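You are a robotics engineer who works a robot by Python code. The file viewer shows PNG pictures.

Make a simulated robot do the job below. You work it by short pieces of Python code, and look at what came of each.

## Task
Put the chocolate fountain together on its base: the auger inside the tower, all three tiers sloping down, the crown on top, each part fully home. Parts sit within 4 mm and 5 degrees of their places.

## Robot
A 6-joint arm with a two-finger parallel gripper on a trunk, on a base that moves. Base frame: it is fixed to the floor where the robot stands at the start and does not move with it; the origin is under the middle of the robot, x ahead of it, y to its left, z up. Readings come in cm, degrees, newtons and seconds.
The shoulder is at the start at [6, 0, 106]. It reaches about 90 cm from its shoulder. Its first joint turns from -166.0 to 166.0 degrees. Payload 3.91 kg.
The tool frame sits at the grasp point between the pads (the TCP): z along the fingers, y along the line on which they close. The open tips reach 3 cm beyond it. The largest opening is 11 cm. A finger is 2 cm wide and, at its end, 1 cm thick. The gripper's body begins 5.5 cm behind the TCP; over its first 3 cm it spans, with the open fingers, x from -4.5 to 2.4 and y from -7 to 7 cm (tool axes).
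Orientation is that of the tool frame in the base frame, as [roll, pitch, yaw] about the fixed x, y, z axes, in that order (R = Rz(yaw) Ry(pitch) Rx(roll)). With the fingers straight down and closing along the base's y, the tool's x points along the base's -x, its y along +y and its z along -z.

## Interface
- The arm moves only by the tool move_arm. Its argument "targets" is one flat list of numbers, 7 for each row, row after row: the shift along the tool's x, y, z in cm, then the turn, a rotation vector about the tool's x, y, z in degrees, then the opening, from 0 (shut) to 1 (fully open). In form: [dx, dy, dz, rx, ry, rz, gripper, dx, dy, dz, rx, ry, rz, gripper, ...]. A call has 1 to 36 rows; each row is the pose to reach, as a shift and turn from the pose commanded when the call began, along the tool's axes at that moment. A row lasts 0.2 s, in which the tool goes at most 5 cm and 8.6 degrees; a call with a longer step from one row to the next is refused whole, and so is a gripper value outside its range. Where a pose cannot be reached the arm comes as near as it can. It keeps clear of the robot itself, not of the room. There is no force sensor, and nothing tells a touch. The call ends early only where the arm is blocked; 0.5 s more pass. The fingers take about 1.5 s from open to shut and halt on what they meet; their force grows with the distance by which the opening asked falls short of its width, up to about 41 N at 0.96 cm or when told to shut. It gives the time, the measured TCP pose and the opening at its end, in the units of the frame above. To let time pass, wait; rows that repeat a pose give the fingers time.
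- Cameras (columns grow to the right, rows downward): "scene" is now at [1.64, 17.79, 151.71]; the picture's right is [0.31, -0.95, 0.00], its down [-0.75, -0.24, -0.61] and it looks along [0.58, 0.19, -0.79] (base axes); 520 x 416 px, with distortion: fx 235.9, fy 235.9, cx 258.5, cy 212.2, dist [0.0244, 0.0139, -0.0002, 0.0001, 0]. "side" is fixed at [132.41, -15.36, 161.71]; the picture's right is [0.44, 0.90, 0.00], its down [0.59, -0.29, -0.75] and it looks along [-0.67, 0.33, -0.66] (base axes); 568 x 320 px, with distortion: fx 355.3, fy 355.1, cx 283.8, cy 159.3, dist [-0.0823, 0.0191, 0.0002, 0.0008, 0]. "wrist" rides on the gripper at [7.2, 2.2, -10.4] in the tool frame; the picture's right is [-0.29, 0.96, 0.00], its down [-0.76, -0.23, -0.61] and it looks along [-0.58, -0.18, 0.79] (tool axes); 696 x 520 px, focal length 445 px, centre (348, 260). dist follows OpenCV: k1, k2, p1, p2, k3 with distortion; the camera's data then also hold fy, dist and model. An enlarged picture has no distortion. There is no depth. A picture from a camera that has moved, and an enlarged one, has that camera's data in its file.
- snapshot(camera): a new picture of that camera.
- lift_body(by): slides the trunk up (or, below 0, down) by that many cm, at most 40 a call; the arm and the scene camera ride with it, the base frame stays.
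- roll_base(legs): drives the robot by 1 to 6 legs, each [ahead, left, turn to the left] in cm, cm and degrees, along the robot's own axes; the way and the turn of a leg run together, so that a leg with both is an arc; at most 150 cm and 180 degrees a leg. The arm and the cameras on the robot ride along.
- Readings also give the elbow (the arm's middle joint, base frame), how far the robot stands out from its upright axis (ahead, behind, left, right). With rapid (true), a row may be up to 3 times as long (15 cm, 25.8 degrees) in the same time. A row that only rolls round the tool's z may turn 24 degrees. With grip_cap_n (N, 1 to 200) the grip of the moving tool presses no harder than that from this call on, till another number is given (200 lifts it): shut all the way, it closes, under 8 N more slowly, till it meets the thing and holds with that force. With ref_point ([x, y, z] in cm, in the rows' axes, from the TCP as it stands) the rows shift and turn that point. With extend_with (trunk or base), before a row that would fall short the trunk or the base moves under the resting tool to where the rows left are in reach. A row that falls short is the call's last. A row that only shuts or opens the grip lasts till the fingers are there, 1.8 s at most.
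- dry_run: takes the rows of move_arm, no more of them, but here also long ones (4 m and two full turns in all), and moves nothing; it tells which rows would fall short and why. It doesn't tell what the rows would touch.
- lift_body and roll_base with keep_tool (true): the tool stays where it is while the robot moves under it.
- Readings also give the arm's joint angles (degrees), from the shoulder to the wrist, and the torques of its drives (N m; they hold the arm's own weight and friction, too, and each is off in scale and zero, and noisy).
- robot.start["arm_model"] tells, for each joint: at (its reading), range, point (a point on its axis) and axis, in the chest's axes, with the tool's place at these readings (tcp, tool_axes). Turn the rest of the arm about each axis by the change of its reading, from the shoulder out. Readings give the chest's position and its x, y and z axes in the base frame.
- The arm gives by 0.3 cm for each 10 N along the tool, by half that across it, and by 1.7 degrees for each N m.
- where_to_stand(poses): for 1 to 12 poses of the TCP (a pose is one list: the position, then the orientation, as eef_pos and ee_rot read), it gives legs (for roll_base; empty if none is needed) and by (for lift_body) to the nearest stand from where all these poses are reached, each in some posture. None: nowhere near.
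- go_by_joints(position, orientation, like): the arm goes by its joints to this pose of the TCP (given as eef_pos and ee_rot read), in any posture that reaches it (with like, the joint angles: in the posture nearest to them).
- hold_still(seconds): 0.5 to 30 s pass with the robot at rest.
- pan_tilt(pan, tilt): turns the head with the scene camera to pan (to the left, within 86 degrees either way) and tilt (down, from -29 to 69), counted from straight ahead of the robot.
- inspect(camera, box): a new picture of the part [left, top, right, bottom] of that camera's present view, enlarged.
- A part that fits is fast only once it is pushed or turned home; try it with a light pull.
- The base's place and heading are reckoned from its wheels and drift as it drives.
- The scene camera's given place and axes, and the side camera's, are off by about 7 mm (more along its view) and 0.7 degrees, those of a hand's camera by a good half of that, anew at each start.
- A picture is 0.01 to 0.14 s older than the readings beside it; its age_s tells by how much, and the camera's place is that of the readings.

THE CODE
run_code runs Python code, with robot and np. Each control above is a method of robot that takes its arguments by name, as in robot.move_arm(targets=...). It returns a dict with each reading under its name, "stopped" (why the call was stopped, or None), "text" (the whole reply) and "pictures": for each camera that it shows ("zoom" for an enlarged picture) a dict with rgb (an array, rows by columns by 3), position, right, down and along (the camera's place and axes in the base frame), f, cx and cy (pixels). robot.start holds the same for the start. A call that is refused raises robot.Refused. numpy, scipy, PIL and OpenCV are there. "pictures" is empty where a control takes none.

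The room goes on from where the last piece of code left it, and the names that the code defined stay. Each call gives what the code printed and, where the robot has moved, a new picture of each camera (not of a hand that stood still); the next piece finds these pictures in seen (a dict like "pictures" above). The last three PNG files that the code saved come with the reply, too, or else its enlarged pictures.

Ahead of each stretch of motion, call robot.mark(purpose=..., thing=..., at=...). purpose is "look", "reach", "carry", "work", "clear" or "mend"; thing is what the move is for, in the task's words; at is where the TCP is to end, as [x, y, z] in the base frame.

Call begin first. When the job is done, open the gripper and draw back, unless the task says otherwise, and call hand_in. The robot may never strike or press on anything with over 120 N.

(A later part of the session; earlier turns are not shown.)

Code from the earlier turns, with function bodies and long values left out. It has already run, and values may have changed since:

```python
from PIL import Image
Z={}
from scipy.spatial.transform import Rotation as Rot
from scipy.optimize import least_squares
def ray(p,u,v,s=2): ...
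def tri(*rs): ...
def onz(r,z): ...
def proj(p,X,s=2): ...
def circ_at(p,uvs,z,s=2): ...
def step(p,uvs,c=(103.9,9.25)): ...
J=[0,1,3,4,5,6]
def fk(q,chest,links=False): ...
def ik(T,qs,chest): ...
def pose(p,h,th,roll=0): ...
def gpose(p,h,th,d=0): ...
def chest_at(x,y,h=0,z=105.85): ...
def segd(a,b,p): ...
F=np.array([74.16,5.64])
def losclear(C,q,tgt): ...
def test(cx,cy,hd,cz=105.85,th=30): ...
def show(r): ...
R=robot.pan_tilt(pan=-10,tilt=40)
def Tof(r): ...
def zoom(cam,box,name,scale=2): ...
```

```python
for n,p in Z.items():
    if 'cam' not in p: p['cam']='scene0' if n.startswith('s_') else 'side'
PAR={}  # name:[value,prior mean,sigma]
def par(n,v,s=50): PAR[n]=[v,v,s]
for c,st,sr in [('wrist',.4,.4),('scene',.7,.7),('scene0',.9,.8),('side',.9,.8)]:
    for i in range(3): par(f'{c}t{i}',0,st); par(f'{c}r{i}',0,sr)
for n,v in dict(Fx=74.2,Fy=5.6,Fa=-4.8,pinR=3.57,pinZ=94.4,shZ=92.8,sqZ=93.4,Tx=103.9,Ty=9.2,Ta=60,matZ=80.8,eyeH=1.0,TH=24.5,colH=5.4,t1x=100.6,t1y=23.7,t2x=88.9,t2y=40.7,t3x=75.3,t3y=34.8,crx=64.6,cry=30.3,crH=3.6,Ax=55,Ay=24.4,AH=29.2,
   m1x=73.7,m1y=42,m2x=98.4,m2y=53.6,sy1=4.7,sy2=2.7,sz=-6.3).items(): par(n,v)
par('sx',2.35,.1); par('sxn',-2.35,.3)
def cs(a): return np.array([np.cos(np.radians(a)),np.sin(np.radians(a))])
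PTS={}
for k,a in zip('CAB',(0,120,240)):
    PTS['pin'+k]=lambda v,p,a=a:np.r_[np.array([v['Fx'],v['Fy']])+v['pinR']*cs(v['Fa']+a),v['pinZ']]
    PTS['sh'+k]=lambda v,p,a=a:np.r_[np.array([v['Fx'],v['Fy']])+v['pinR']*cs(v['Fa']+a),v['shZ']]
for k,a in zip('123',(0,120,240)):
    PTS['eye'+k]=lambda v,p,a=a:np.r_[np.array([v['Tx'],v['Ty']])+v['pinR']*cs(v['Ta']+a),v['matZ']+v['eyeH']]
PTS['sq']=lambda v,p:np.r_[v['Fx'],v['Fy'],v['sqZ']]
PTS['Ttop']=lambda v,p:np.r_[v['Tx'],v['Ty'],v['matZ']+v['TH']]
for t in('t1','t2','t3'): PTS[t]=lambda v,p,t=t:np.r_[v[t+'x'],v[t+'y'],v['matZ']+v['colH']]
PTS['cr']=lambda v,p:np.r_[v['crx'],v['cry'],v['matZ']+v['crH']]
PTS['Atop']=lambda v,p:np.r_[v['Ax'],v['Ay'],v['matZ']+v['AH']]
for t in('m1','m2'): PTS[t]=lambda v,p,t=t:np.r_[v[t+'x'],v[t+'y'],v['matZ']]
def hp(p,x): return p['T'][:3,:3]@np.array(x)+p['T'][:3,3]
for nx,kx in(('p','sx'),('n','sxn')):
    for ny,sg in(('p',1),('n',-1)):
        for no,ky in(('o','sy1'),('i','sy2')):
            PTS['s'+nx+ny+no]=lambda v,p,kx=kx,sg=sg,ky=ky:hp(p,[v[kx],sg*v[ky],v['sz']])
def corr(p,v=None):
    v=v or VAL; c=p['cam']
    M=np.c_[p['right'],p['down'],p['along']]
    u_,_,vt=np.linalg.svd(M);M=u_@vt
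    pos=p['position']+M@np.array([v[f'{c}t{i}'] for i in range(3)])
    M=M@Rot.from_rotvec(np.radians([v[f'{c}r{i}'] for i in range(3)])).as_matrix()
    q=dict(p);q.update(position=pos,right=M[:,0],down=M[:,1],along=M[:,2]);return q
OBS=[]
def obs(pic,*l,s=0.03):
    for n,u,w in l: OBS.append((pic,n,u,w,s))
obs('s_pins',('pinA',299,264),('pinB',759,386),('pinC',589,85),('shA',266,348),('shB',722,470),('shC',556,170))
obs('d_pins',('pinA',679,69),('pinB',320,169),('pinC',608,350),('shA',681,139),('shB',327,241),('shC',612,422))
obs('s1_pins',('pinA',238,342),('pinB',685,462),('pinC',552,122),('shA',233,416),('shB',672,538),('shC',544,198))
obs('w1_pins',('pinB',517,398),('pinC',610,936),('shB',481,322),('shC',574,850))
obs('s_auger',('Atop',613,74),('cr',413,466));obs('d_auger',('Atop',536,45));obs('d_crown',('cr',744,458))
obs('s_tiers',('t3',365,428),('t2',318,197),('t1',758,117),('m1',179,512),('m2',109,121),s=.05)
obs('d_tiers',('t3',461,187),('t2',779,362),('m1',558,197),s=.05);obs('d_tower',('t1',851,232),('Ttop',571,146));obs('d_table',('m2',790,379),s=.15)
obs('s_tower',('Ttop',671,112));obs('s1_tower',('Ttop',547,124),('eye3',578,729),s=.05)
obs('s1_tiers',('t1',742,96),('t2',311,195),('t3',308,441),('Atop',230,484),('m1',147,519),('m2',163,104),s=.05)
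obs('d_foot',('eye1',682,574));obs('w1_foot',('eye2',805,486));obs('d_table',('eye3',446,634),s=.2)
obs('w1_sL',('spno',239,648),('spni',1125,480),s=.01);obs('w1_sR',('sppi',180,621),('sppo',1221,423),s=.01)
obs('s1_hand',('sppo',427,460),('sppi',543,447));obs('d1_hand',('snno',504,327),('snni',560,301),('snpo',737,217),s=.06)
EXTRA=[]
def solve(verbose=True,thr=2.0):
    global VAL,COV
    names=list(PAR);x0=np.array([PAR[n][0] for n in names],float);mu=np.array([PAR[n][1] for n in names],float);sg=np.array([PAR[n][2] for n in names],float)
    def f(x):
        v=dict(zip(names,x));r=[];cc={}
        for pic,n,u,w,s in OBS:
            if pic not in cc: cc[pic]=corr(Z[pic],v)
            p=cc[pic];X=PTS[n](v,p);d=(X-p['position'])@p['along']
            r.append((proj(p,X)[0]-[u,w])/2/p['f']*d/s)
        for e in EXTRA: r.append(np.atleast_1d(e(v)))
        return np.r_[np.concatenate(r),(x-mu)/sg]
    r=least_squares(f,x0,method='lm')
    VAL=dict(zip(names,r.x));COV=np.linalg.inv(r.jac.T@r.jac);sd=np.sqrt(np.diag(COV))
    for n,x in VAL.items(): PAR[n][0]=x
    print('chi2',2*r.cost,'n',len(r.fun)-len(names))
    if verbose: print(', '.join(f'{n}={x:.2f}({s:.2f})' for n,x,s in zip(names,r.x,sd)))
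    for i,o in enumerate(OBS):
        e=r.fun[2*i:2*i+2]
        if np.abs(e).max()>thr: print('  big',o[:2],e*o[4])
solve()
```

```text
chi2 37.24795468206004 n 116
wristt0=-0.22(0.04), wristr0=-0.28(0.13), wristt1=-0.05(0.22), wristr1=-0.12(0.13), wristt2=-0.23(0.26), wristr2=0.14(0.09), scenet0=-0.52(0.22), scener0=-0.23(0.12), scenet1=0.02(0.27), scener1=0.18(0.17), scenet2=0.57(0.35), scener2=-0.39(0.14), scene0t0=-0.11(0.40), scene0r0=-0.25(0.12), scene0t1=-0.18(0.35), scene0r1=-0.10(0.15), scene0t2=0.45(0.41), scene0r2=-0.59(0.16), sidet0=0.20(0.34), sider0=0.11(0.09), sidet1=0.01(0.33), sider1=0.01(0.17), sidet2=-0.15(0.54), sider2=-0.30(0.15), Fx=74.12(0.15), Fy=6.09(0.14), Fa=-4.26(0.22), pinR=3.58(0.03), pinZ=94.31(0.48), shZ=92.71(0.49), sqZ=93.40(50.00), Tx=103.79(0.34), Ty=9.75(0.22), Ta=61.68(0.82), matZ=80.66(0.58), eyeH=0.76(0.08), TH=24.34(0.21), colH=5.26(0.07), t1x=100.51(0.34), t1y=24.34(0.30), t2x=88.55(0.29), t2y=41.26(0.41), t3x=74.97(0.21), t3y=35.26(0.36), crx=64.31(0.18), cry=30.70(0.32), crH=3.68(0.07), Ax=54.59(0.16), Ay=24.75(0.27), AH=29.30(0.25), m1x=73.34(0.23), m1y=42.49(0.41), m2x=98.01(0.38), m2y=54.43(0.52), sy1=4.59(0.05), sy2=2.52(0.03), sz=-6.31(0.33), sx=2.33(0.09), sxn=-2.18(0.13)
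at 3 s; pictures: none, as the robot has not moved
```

```python
from scipy.interpolate import PchipInterpolator, CubicSpline
def chest(r=None):
    r=r or R;C=np.eye(4);C[:3,:3]=Rot.from_matrix(np.array(r['chest axes']).T).as_matrix();C[:3,3]=r['chest position'];return C
def timing(Ts,v=4.0,w=7.5,acc=0.35,endacc=None):
    # Ts dense poses -> poses per row with eased speed
    d=[0]
    for a,b in zip(Ts[:-1],Ts[1:]):
        d.append(max(np.linalg.norm(b[:3,3]-a[:3,3])/v,np.degrees(Rot.from_matrix(a[:3,:3].T@b[:3,:3]).magnitude())/w,1e-9))
    s=np.cumsum(d);S=s[-1];ea=endacc or acc
    n=1
    while True:
        k=np.arange(n);sp=np.minimum(1,np.minimum((k+.7)*acc,(n-k-.3)*ea))
        if sp.sum()>=S:break
        n+=1
    ss=np.cumsum(sp)/sp.sum()*S;out=[]
    for x in ss:
        i=min(max(np.searchsorted(s,x)-1,0),len(Ts)-2);t=np.clip((x-s[i])/(s[i+1]-s[i]),0,1);out.append(lerp(Ts[i],Ts[i+1],t))
    return out
def lerp(A,B,t):
    T=np.eye(4);T[:3,3]=A[:3,3]*(1-t)+B[:3,3]*t
    T[:3,:3]=A[:3,:3]@Rot.from_rotvec(t*Rot.from_matrix(A[:3,:3].T@B[:3,:3]).as_rotvec()).as_matrix();return T
def line(A,B,n=20): return [lerp(A,B,t) for t in np.linspace(0,1,n)]
def jpath(qs,n=80):
    qs=np.array(qs);t=np.r_[0,np.cumsum(np.linalg.norm(np.diff(qs,axis=0),axis=1))];c=PchipInterpolator(t/t[-1],qs);C=chest()
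    return [fk(c(x),C) for x in np.linspace(0,1,n)]
def rows(Ts,g0,g1=None,base=None,gspan=(0,1)):
    B=Tof(R) if base is None else base;out=[];g1=g0 if g1 is None else g1
    for i,T in enumerate(Ts):
        D=np.linalg.inv(B)@T;t=np.clip(((i+1)/len(Ts)-gspan[0])/(gspan[1]-gspan[0]),0,1)
        out+=list(D[:3,3])+list(np.degrees(Rot.from_matrix(D[:3,:3]).as_rotvec()))+[g0+(g1-g0)*t]
    return [float(x) for x in out]
def qnow(): return ik(Tof(R),R['joint angles'],chest())[0]
def trace(Ts,every=1):
    q=qnow();C=chest()
    for i,T in enumerate(Ts):
        q,e=ik(T,q,C);_,L=fk(q,C,True)
        cl=min(segd(L[2],L[4],np.r_[F,z]) for z in range(92,122))
        if i%every==0 or i==len(Ts)-1: print(i,T[:3,3].round(1),q[J].round(0),round(e,1),'wr',L[4].round(0),'cam',(T@[7.2,2.2,-10.4,1])[:3].round(0),'fa',round(cl,1))
    return q
def go(rw,**k):
    global R
    R=robot.move_arm(targets=rw,**k);show(R);return R
v=VAL
G=gpose((v['Tx'],v['Ty'],v['matZ']+16.5),38,30,1.0)
Pre=gpose((v['Tx'],v['Ty'],v['matZ']+16.5),38,30,9.0)
q1,e=ik(Pre,[18,55,0,60,78,27,87],chest());print(q1,e)
Ts=timing(jpath([qnow(),q1]));trace(Ts)
rw=rows(Ts,1,.7)
print(robot.dry_run(targets=rw)['text'])
```

```text
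[20.53 48.92  0.   72.66 84.18 28.98 78.13] 3.5501678117008887e-14
0 [ 64.7  -8.2 119.4] [ 23.   4.  85.   1.  90. -21.] 0.0 wr [ 65.  -9. 140.] cam [ 57.  -9. 130.] fa 25.5
1 [ 65.8  -7.1 118.8] [ 23.   6.  85.   4.  88. -18.] 0.0 wr [ 65.  -8. 139.] cam [ 58.  -8. 129.] fa 24.7
2 [ 67.6  -5.5 117.9] [ 22.   8.  84.   8.  85. -13.] 0.0 wr [ 67.  -8. 138.] cam [ 60.  -7. 128.] fa 23.4
3 [ 69.4  -3.9 117.2] [22. 10. 83. 12. 82. -8.] 0.0 wr [ 68.  -8. 137.] cam [ 61.  -5. 127.] fa 22.2
4 [ 71.2  -2.4 116.5] [22. 12. 83. 16. 79. -3.] 0.0 wr [ 69.  -8. 136.] cam [ 63.  -3. 126.] fa 21.0
5 [ 72.9  -1.  115.8] [22. 15. 82. 20. 76.  2.] 0.0 wr [ 70.  -8. 135.] cam [ 65.  -2. 126.] fa 19.9
6 [ 74.5   0.3 115.3] [22. 17. 82. 24. 73.  7.] 0.0 wr [ 72.  -8. 134.] cam [ 66.  -1. 125.] fa 18.8
7 [ 76.1   1.5 114.7] [22. 19. 81. 28. 70. 11.] 0.0 wr [ 73.  -8. 133.] cam [ 68.   1. 125.] fa 17.8
8 [ 77.7   2.6 114.2] [22. 21. 81. 32. 68. 16.] 0.0 wr [ 74.  -8. 132.] cam [ 70.   2. 124.] fa 17.0
9 [ 79.2   3.5 113.7] [22. 23. 80. 36. 65. 20.] 0.0 wr [ 75.  -8. 130.] cam [ 71.   3. 124.] fa 16.2
10 [ 80.7   4.3 113.2] [22. 25. 79. 39. 62. 24.] 0.0 wr [ 76.  -7. 129.] cam [ 73.   4. 124.] fa 15.5
11 [ 82.2   5.  112.7] [22. 26. 79. 43. 60. 28.] 0.0 wr [ 76.  -7. 128.] cam [ 75.   4. 123.] fa 14.9
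12 [ 83.7   5.6 112.1] [21. 28. 78. 46. 57. 33.] 0.0 wr [ 77.  -7. 127.] cam [ 77.   5. 123.] fa 14.4
13 [ 85.1   6.  111.6] [21. 30. 78. 49. 55. 37.] 0.0 wr [ 78.  -7. 126.] cam [ 79.   5. 123.] fa 14.0
14 [ 86.5   6.4 111. ] [21. 32. 77. 53. 52. 41.] 0.0 wr [ 79.  -7. 124.] cam [ 80.   5. 122.] fa 13.7
15 [ 87.9   6.7 110.3] [21. 34. 77. 56. 50. 45.] 0.0 wr [ 79.  -7. 123.] cam [ 82.   5. 122.] fa 13.4
16 [ 89.2   6.8 109.6] [21. 36. 76. 59. 47. 49.] 0.0 wr [ 80.  -7. 122.] cam [ 84.   5. 121.] fa 13.1
17 [ 90.5   6.8 108.8] [21. 37. 76. 63. 45. 52.] 0.0 wr [ 81.  -7. 121.] cam [ 86.   5. 121.] fa 12.9
18 [ 91.7   6.8 108. ] [21. 39. 75. 66. 42. 56.] 0.0 wr [ 81.  -7. 119.] cam [ 87.   4. 120.] fa 12.7
19 [ 92.9   6.7 107.1] [21. 41. 75. 69. 40. 60.] 0.0 wr [ 82.  -6. 118.] cam [ 89.   4. 119.] fa 12.6
20 [ 94.    6.4 106.1] [21. 43. 74. 72. 38. 64.] 0.0 wr [ 82.  -6. 117.] cam [ 90.   3. 118.] fa 12.5
21 [ 95.1   6.1 105. ] [21. 44. 74. 75. 35. 68.] 0.0 wr [ 83.  -6. 116.] cam [ 92.   2. 117.] fa 12.5
22 [ 96.1   5.8 103.9] [21. 46. 73. 79. 33. 71.] 0.0 wr [ 83.  -6. 114.] cam [ 93.   2. 116.] fa 12.4
23 [ 96.9   5.4 102.7] [21. 48. 73. 82. 31. 75.] 0.0 wr [ 83.  -6. 113.] cam [ 94.   1. 114.] fa 12.3
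24 [ 97.5   5.1 102. ] [21. 49. 73. 83. 30. 77.] 0.0 wr [ 84.  -6. 112.] cam [ 95.   0. 113.] fa 12.3
25 [ 97.7   5.  101.7] [21. 49. 73. 84. 29. 78.] 0.0 wr [ 84.  -6. 112.] cam [ 95.  -0. 113.] fa 12.3
every row is in reach
at 3 s; pictures: scene, wrist, side
```

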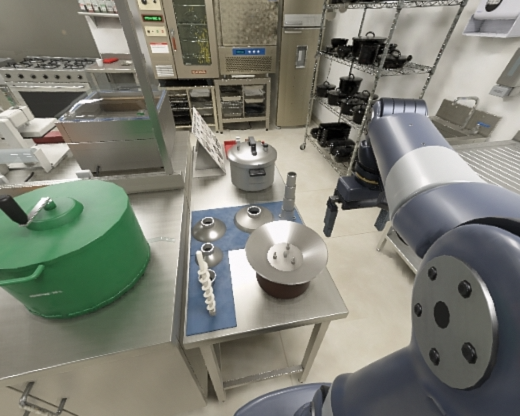

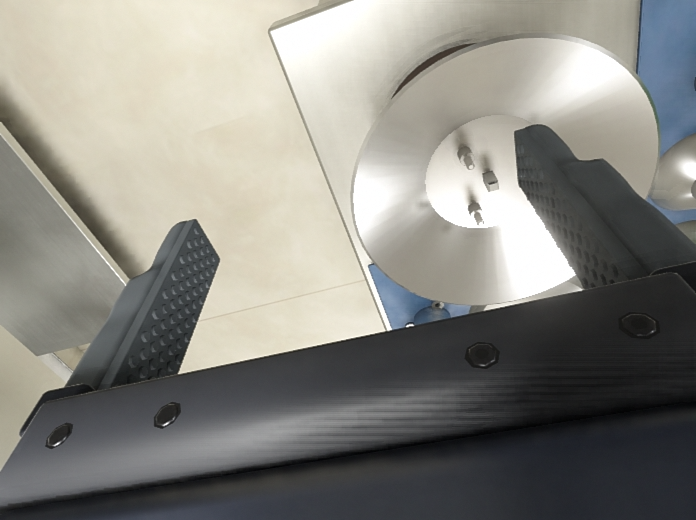

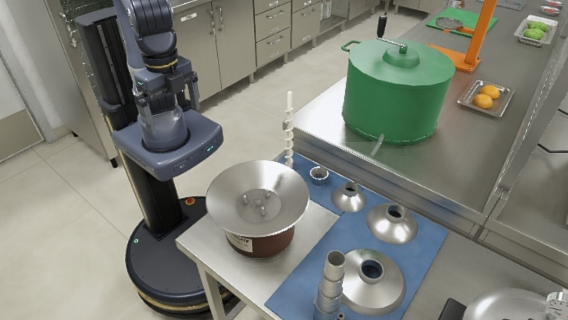

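```python
robot.mark(purpose='reach',thing='tower',at=Pre[:3,3].round(1).tolist())
go(rw)
print(Pre[:3,3],Rot.from_matrix(Pre[:3,:3]).as_euler('xyz',degrees=True))
```

```text
{'stopped': None, 'time_s': 9.8, 'eef_pos': [97.42, 4.9, 101.8], 'ee_rot': [-179.6, -60.1, 37.8], 'finger_gap': 7.73, 'joint angles': [20.7, 48.5, 0.0, 73.5, 85.2, 29.2, 77.1], 'joint torques': [0.09, -29.8, -0.12, -8.9, 0.29, 0.17, 0.01], 'robot x, y, heading': [25.88, -12.51, 24.6], 'chest position': [25.78, -12.19, 105.99]}
[ 97.65   4.95 101.66] [180. -60.  38.]
at 10 s; pictures: scene, wrist, side
```

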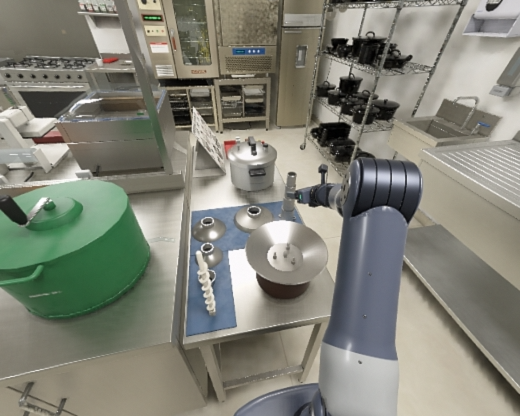

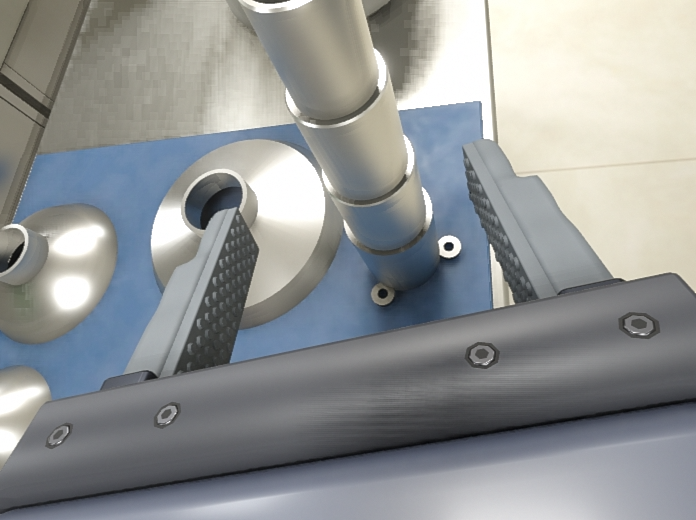

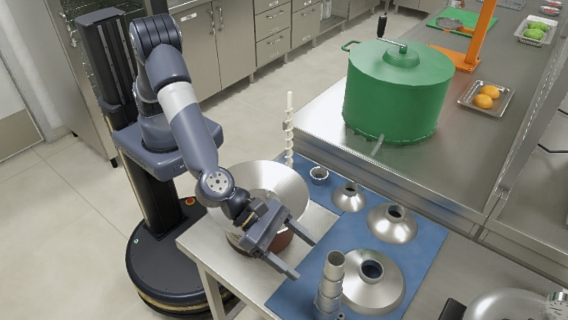

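```python
zoom('wrist',[335,190,495,315],'w2_foot')
zoom('wrist',[0,135,300,340],'w2_t1')
zoom('side',[225,185,350,295],'d2_hand')
```

```text
w2_foot (520, 696, 3) 1853.0 [ 94.37  -0.09 113.24] 
w2_t1 (520, 696, 3) 1033.4 [ 94.37  -0.09 113.24] 
d2_hand (319, 568, 3) 1012.0 [132.41 -15.36 161.71]
at 10 s; pictures: w2_foot.png, w2_t1.png, d2_hand.png
```

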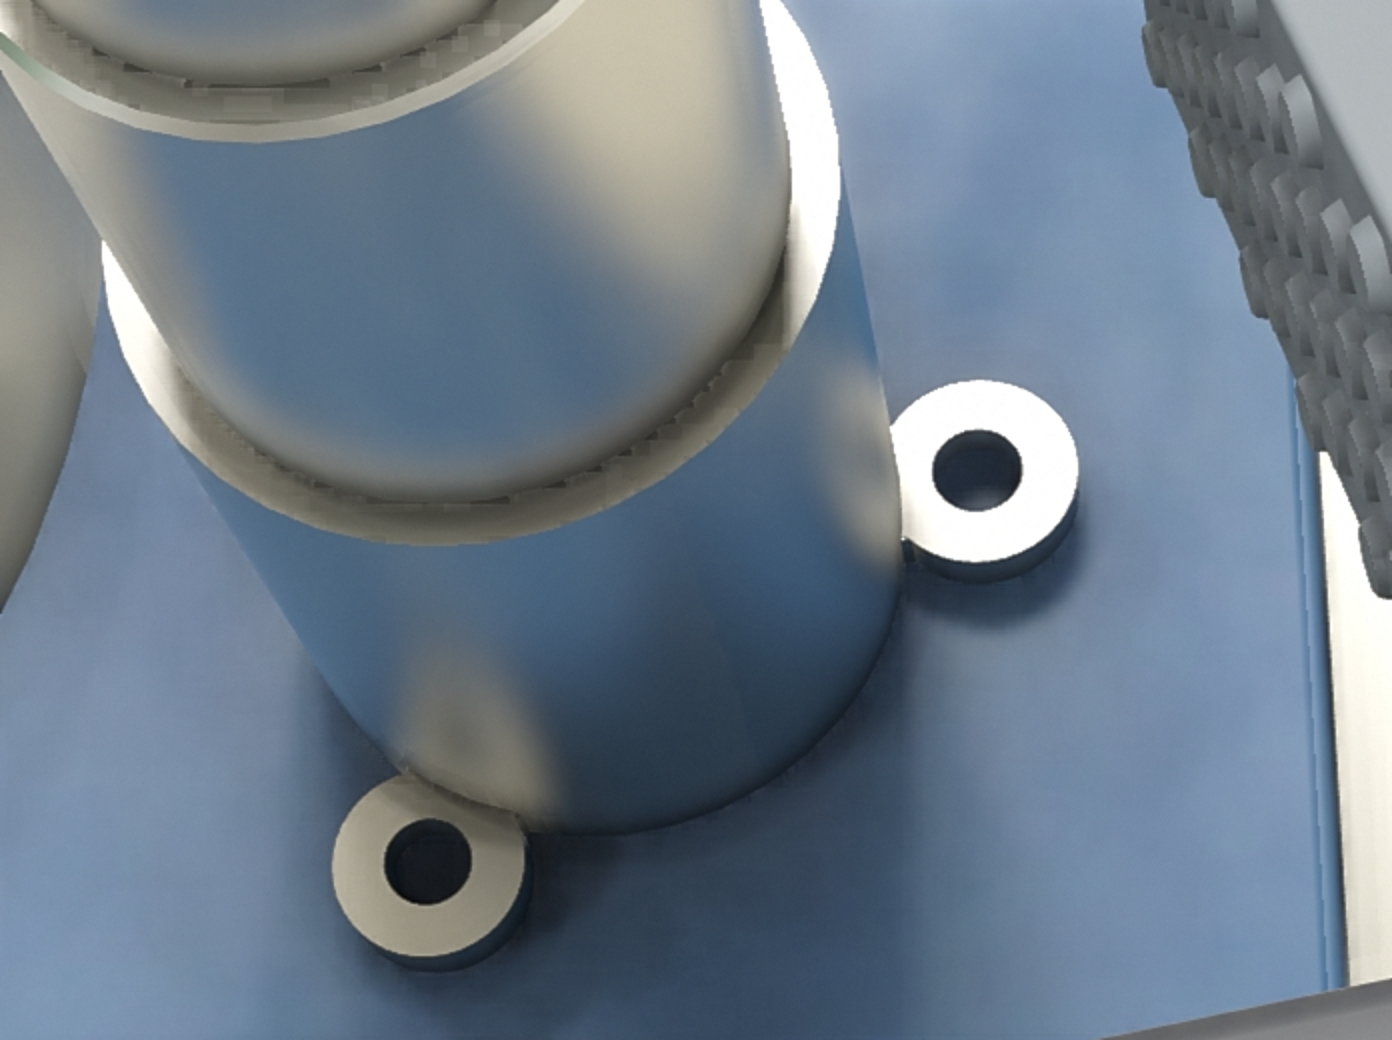

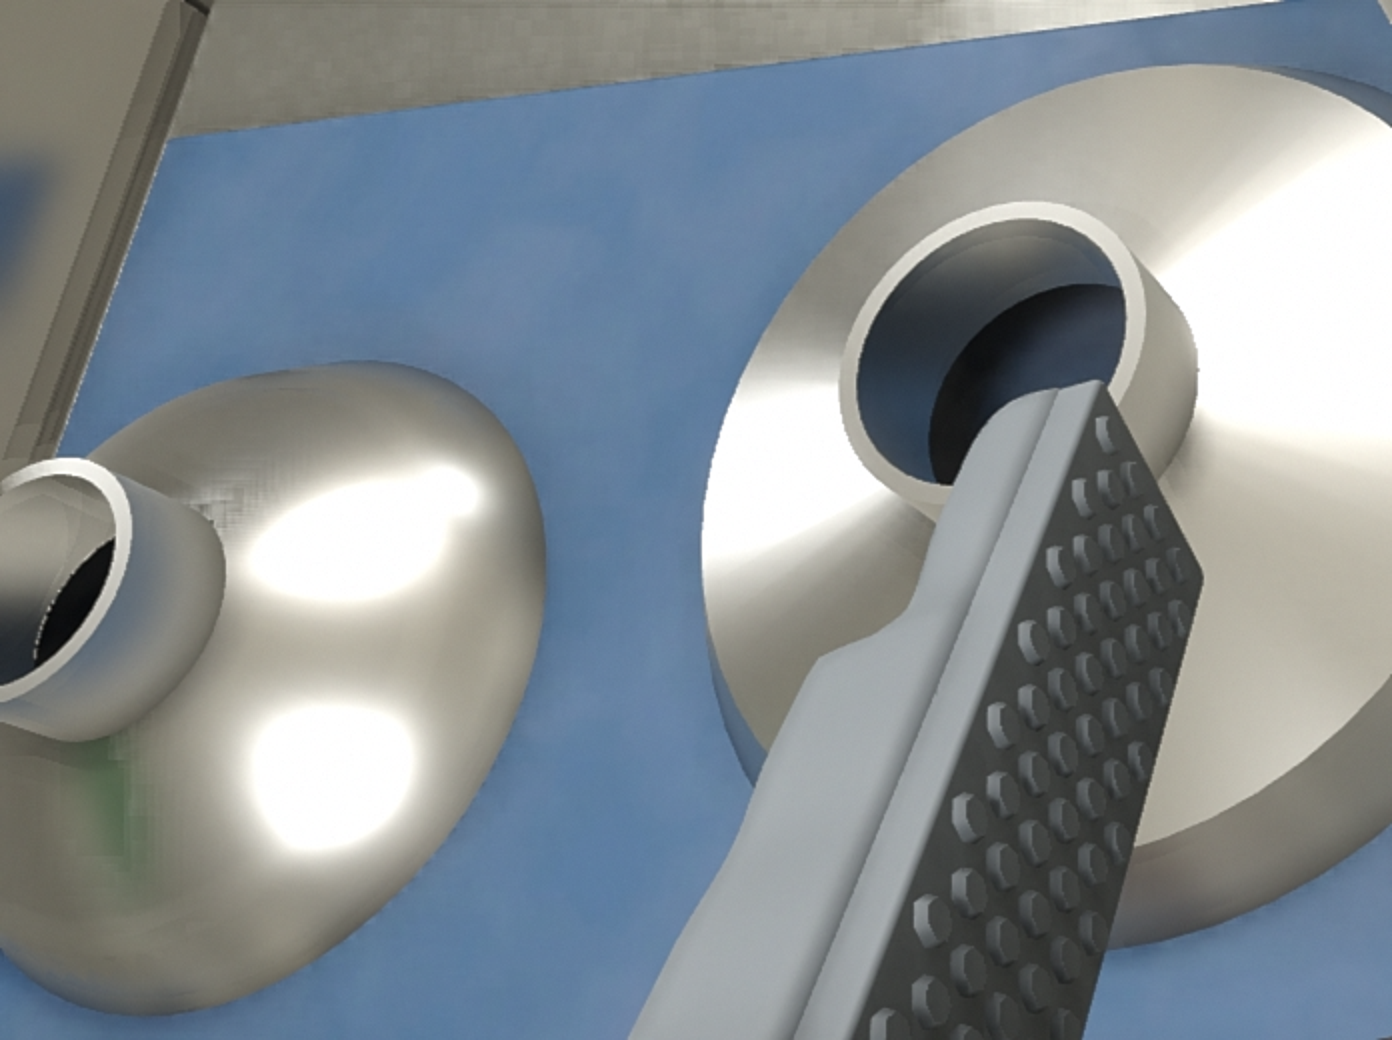

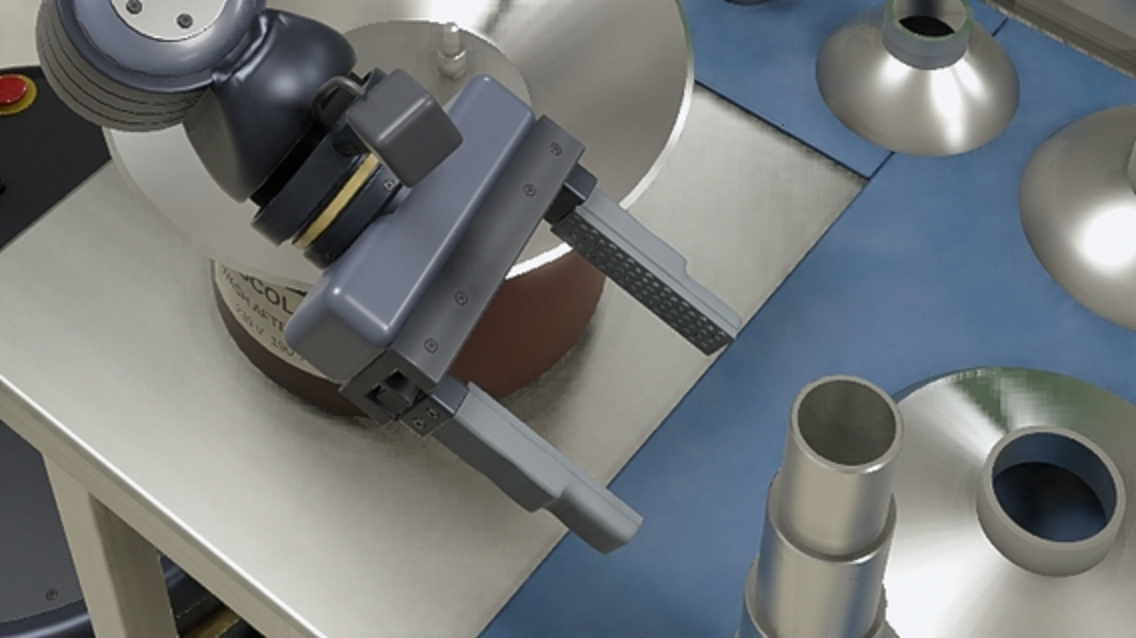

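```python
zoom('scene',[280,160,345,215],'s2_hand')
zoom('wrist',[230,0,520,215],'w2_steps')
```

```text
s2_hand (417, 520, 3) 1792.2 [ 22.87   1.49 153.52] 
w2_steps (520, 696, 3) 1069.1 [ 94.37  -0.09 113.24]
at 10 s; pictures: s2_hand.png, w2_steps.png
```

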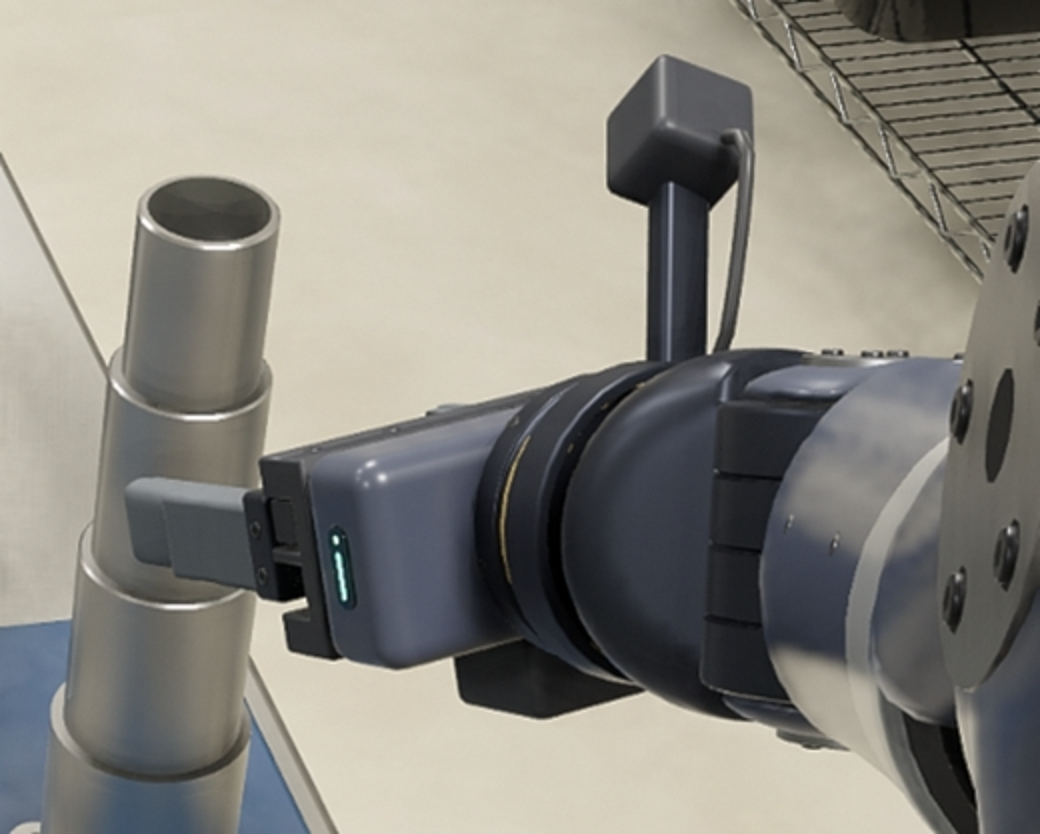

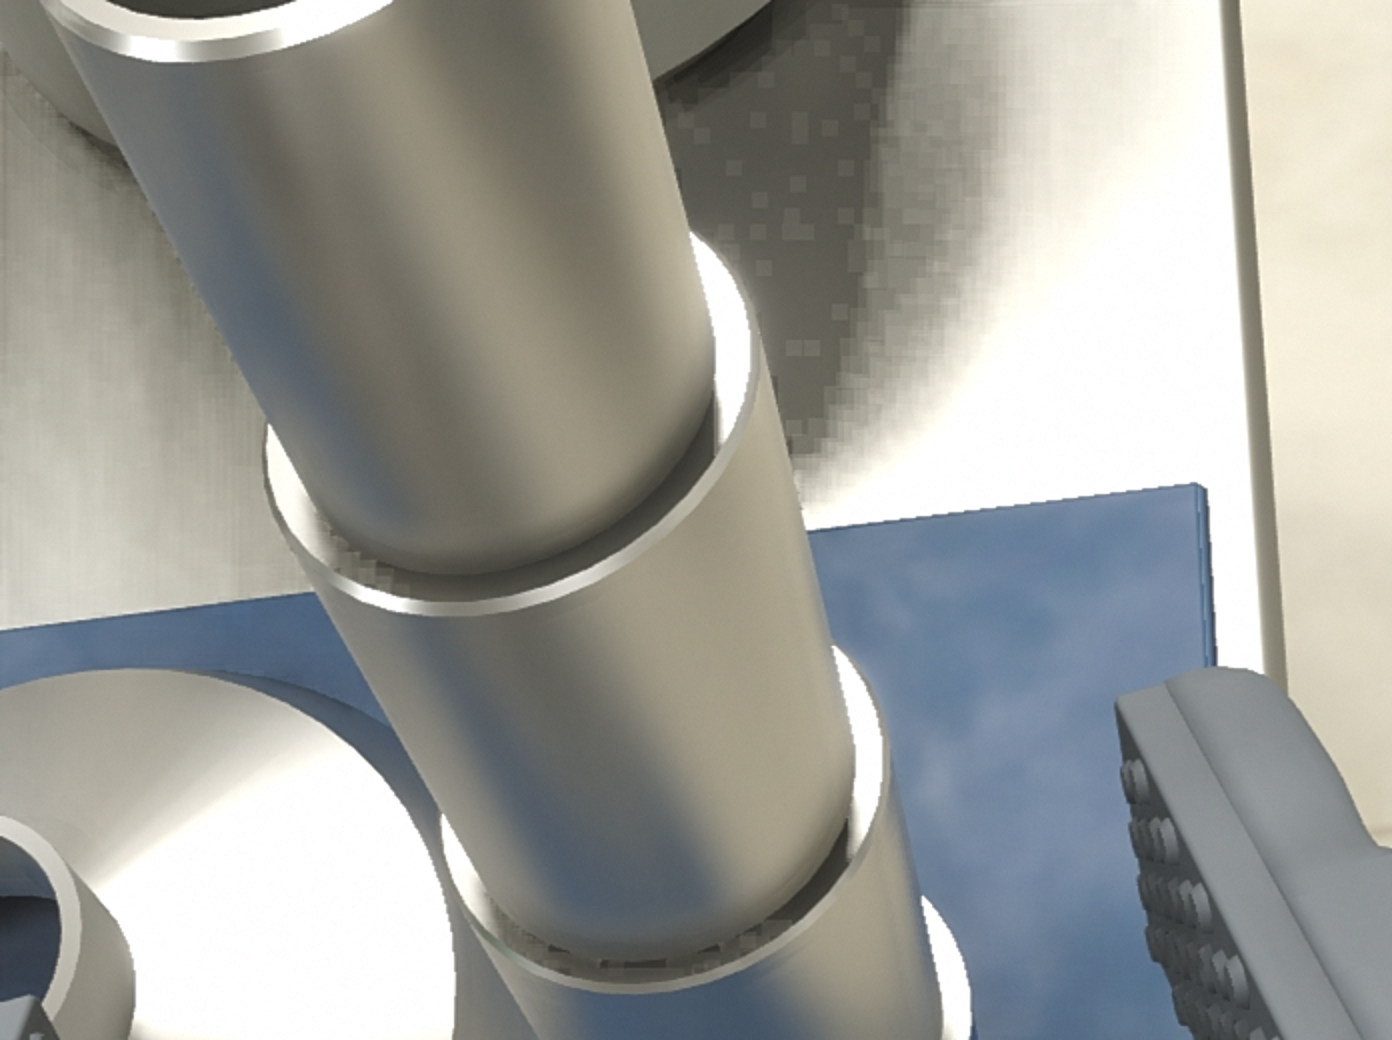

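```python
def camT(p):
    T=np.eye(4);T[:3,:3]=Rot.from_matrix(np.c_[p['right'],p['down'],p['along']]).as_matrix();T[:3,3]=p['position'];return T
Xs=[np.linalg.inv(Tof(robot.start))@camT(robot.start['pictures']['wrist'])]+[np.linalg.inv(Z[n]['T'])@camT(Z[n]) for n in('w1_pins','w2_foot')]
for X in Xs: print(X[:3,3],Rot.from_matrix(X[:3,:3]).as_euler('xyz',degrees=True))
for n in('s1_pins','s2_hand'): print(Z[n]['position'],Rot.from_matrix(camT(Z[n])[:3,:3]).as_euler('xyz',degrees=True))
```

```text
[  7.32   2.37 -10.47] [-37.58   0.03 107.03]
[  7.35   2.3  -10.32] [-37.37  -0.02 106.72]
[  7.19   2.   -10.46] [-37.46   0.12 107.02]
[ 22.75   1.48 153.51] [-130.05   -0.02  -75.2 ]
[ 22.87   1.49 153.52] [-130.1    -0.01  -75.2 ]
at 10 s; pictures: none, as the robot has not moved
```

```python
Xn=np.eye(4);Xn[:3,:3]=Rot.from_matrix([X[:3,:3] for X in Xs]).mean().as_matrix();Xn[:3,3]=[7.22,2.21,-10.41]
SC=camT(Z['s1_pins']);STOP={}
def dT(v,n):
    T=np.eye(4);T[:3,3]=[v[f'{n}t{i}'] for i in range(3)];T[:3,:3]=Rot.from_rotvec(np.radians([v[f'{n}r{i}'] for i in range(3)])).as_matrix();return T
def newstop(k,Te,wp):
    STOP[k]=lerp(Te,camT(wp)@np.linalg.inv(Xn),.5)
    for i in range(3): par(f'S{k}t{i}',0,.07);par(f'S{k}r{i}',0,.1)
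newstop(1,Z['w1_pins']['T'],Z['w1_pins']);newstop(2,Z['w2_foot']['T'],Z['w2_foot'])
for n,p in Z.items(): p['stop']=int(n[1]) if n[1].isdigit() else None
def toolT(k,v=None): return STOP[k]@dT(v or VAL,f'S{k}')
def corr(p,v=None):
    v=v or VAL;c=p['cam'];q=dict(p)
    if p['stop'] in STOP: q['T']=toolT(p['stop'],v)
    if c=='wrist':M=q['T']@Xn
    elif c=='scene':M=SC
    else:
        if 'M' not in p:p['M']=camT(p)
        M=p['M']
    M=M@dT(v,c)
    q.update(position=M[:3,3],right=M[:3,0],down=M[:3,1],along=M[:3,2]);return q
def circobs(pic,cf,uvs,s=.02):
    # cf(v)->(x,y,z,r): horizontal circle
    def e(v):
        p=corr(Z[pic],v);x,y,z,r=cf(v)
        Pn=np.array([onz(ray(p,u,w),z) for u,w in uvs]);return (np.hypot(Pn[:,0]-x,Pn[:,1]-y)-r)/s
    EXTRA.append(e)
obs('w2_foot',('eye3',977,470),('eye2',428,861),s=.015)
obs('w2_t1',('m2',167,139),s=.08)
obs('d2_hand',('sppo',431,345),('sppi',461,297),('spni',530,190),('spno',555,149),('Ttop',846,423))
obs('s2_hand',('Ttop',209,210),s=.04)
for n,x in dict(r1=2.85,h1=7.7,r2=2.5,h2=13.6,r3=2.16,h3=19.5,r4=1.82,c1o=2.93,c1i=2.55,c2o=2.6,c2i=2.22).items(): par(n,x,1)
circobs('w2_foot',lambda v:(v['Tx'],v['Ty'],v['matZ']+v['h1'],v['r1']),[(103,250),(125,358),(190,450),(300,521),(440,546),(600,510),(740,414),(820,275),(839,170),(815,60)])
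circobs('d_foot',lambda v:(v['Tx'],v['Ty'],v['matZ']+v['h1'],v['r1']),[(323,370),(370,477),(520,549),(650,491),(686,390)],s=.03)
circobs('w2_steps',lambda v:(v['Tx'],v['Ty'],v['matZ']+v['h3'],v['r4']),[(330,520),(390,562),(470,575),(560,556),(640,505),(700,425)],s=.025)
circobs('w2_steps',lambda v:(v['Tx'],v['Ty'],v['matZ']+v['h2'],v['r3']),[(500,910),(560,948),(640,958),(730,935),(810,875),(848,805)],s=.025)
circobs('w2_t1',lambda v:(v['t1x'],v['t1y'],v['matZ']+v['colH'],v['c1i']),[(857,385),(880,310),(950,242),(1030,219),(1100,248),(1126,315),(1110,380),(940,484),(880,450)],s=.03)
circobs('w2_t1',lambda v:(v['t1x'],v['t1y'],v['matZ']+v['colH'],v['c1o']),[(839,385),(868,295),(945,225),(1030,201),(1115,235),(1146,315),(870,470)],s=.03)
circobs('d_tower',lambda v:(v['t1x'],v['t1y'],v['matZ']+v['colH'],v['c1i']),[(767,222),(838,158),(935,245),(865,306)],s=.03)
circobs('w2_t1',lambda v:(v['t2x'],v['t2y'],v['matZ']+v['colH'],v['c2i']),[(60,474),(105,490),(115,535),(90,610),(40,668)],s=.05)
par('m3x',121);par('m3y',8);PTS['m3']=lambda v,p:np.r_[v['m3x'],v['m3y'],v['matZ']]
obs('w2_steps',('m3',1199,485),s=.06)
def report(pre):
    names=list(PAR);sd=np.sqrt(np.diag(COV))
    print(', '.join(f'{n}={VAL[n]:.2f}({s:.2f})' for n,s in zip(names,sd) if n.startswith(pre)))
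solve()
```

```text
chi2 58.725748595811126 n 188
wristt0=-0.18(0.03), wristr0=-0.14(0.09), wristt1=-0.07(0.09), wristr1=0.02(0.07), wristt2=-0.37(0.17), wristr2=-0.08(0.07), scenet0=-0.46(0.14), scener0=-0.28(0.08), scenet1=-0.05(0.15), scener1=-0.00(0.08), scenet2=0.27(0.23), scener2=-0.50(0.08), scene0t0=-0.13(0.21), scene0r0=-0.30(0.09), scene0t1=-0.08(0.20), scene0r1=-0.23(0.09), scene0t2=0.03(0.26), scene0r2=-0.74(0.09), sidet0=0.61(0.16), sider0=0.16(0.06), sidet1=-0.02(0.17), sider1=-0.19(0.09), sidet2=-0.42(0.21), sider2=-0.38(0.07), Fx=74.06(0.09), Fy=6.20(0.08), Fa=-4.07(0.14), pinR=3.59(0.01), pinZ=94.31(0.19), shZ=92.70(0.20), sqZ=93.40(50.00), Tx=103.85(0.13), Ty=9.99(0.10), Ta=62.20(0.21), matZ=80.60(0.22), eyeH=0.69(0.06), TH=24.41(0.10), colH=5.27(0.05), t1x=100.46(0.13), t1y=24.60(0.13), t2x=88.42(0.12), t2y=41.55(0.17), t3x=74.81(0.11), t3y=35.48(0.15), crx=64.12(0.11), cry=30.87(0.14), crH=3.70(0.06), Ax=54.42(0.12), Ay=24.88(0.13), AH=29.43(0.11), m1x=73.15(0.11), m1y=42.73(0.17), m2x=97.85(0.15), m2y=54.80(0.22), sy1=4.57(0.02), sy2=2.51(0.01), sz=-6.50(0.17), sx=2.31(0.08), sxn=-2.25(0.12), S1t0=-0.01(0.07), S1r0=0.01(0.08), S1t1=0.00(0.06), S1r1=-0.02(0.09), S1t2=0.01(0.07), S1r2=0.02(0.09), S2t0=0.00(0.07), S2r0=-0.01(0.09), S2t1=0.00(0.06), S2r1=0.02(0.09), S2t2=-0.02(0.07), S2r2=-0.02(0.08), r1=2.88(0.01), h1=7.59(0.06), r2=2.50(1.00), h2=13.68(0.10), r3=2.22(0.03), h3=19.46(0.09), r4=1.79(0.03), c1o=2.94(0.02), c1i=2.57(0.01), c2o=2.60(1.00), c2i=2.25(0.04), m3x=119.51(0.19), m3y=10.44(0.13)
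at 10 s; pictures: none, as the robot has not moved
```

```python
v=VAL
G=gpose((v['Tx'],v['Ty'],v['matZ']+16.6),38,30,1.0)
B=toolT(2)
Ts=timing(line(B,G),v=2.5,acc=.4,endacc=.3)
rw=rows(Ts,.7,.6,base=B)
rw+=rw[-7:]; rw+=rw[-7:-1]+[0.0]
robot.mark(purpose='reach',thing='tower',at=G[:3,3].round(1).tolist())
go(rw);print(G[:3,3])
```

```text
{'stopped': None, 'time_s': 12.5, 'eef_pos': [103.3, 9.53, 97.58], 'ee_rot': [179.8, -59.9, 38.4], 'finger_gap': 4.35, 'joint angles': [16.6, 61.0, 0.0, 56.8, 77.7, 26.2, 87.4], 'joint torques': [0.41, -34.66, -0.11, -9.6, 0.32, -0.1, -0.01], 'robot x, y, heading': [25.88, -12.51, 24.6], 'chest position': [25.81, -12.18, 105.99]}
[103.17   9.45  97.7 ]
at 13 s; pictures: scene, wrist, side
```

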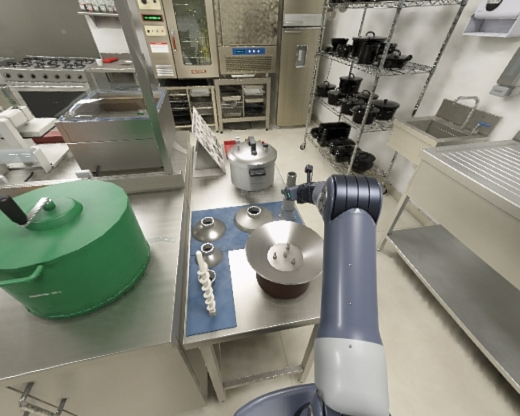

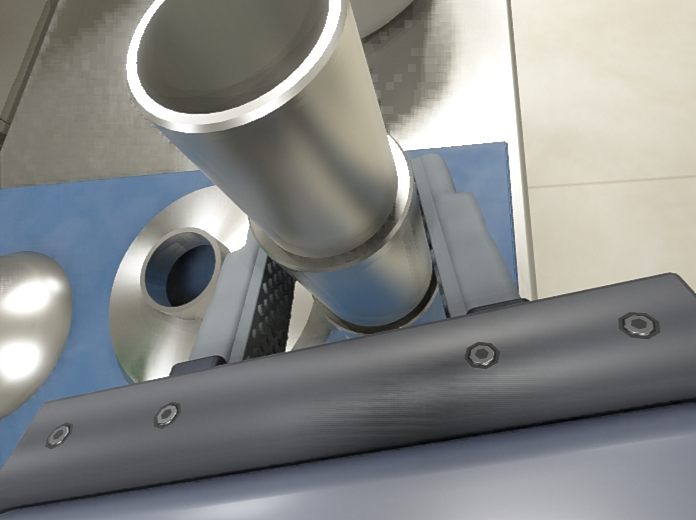

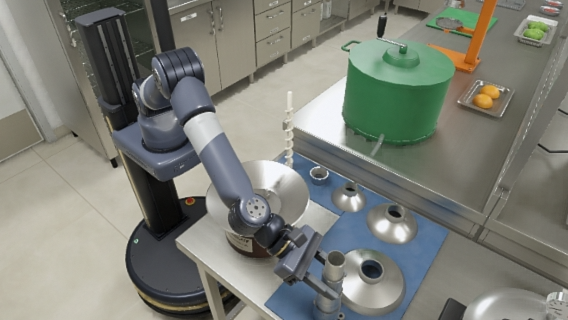

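```python
_zoom=zoom
def zoom(cam,box,name,scale=2):
    p=_zoom(cam,box,name,scale);p['stop']=int(''.join(c for c in name.split('_')[0] if c.isdigit()));return p
zoom('wrist',[100,0,540,330],'w3_top')
zoom('side',[262,215,400,320],'d3_hand')
zoom('scene',[255,160,325,225],'s3_tower')
newstop(3,Tof(R),Z['w3_top'])
```

```text
w3_top (520, 696, 3) 701.9 [100.54   4.54 109.07] 
d3_hand (319, 568, 3) 1041.9 [132.41 -15.36 161.71] 
s3_tower (417, 520, 3) 1515.5 [ 22.91   1.52 153.51]
at 13 s; pictures: w3_top.png, d3_hand.png, s3_tower.png
```

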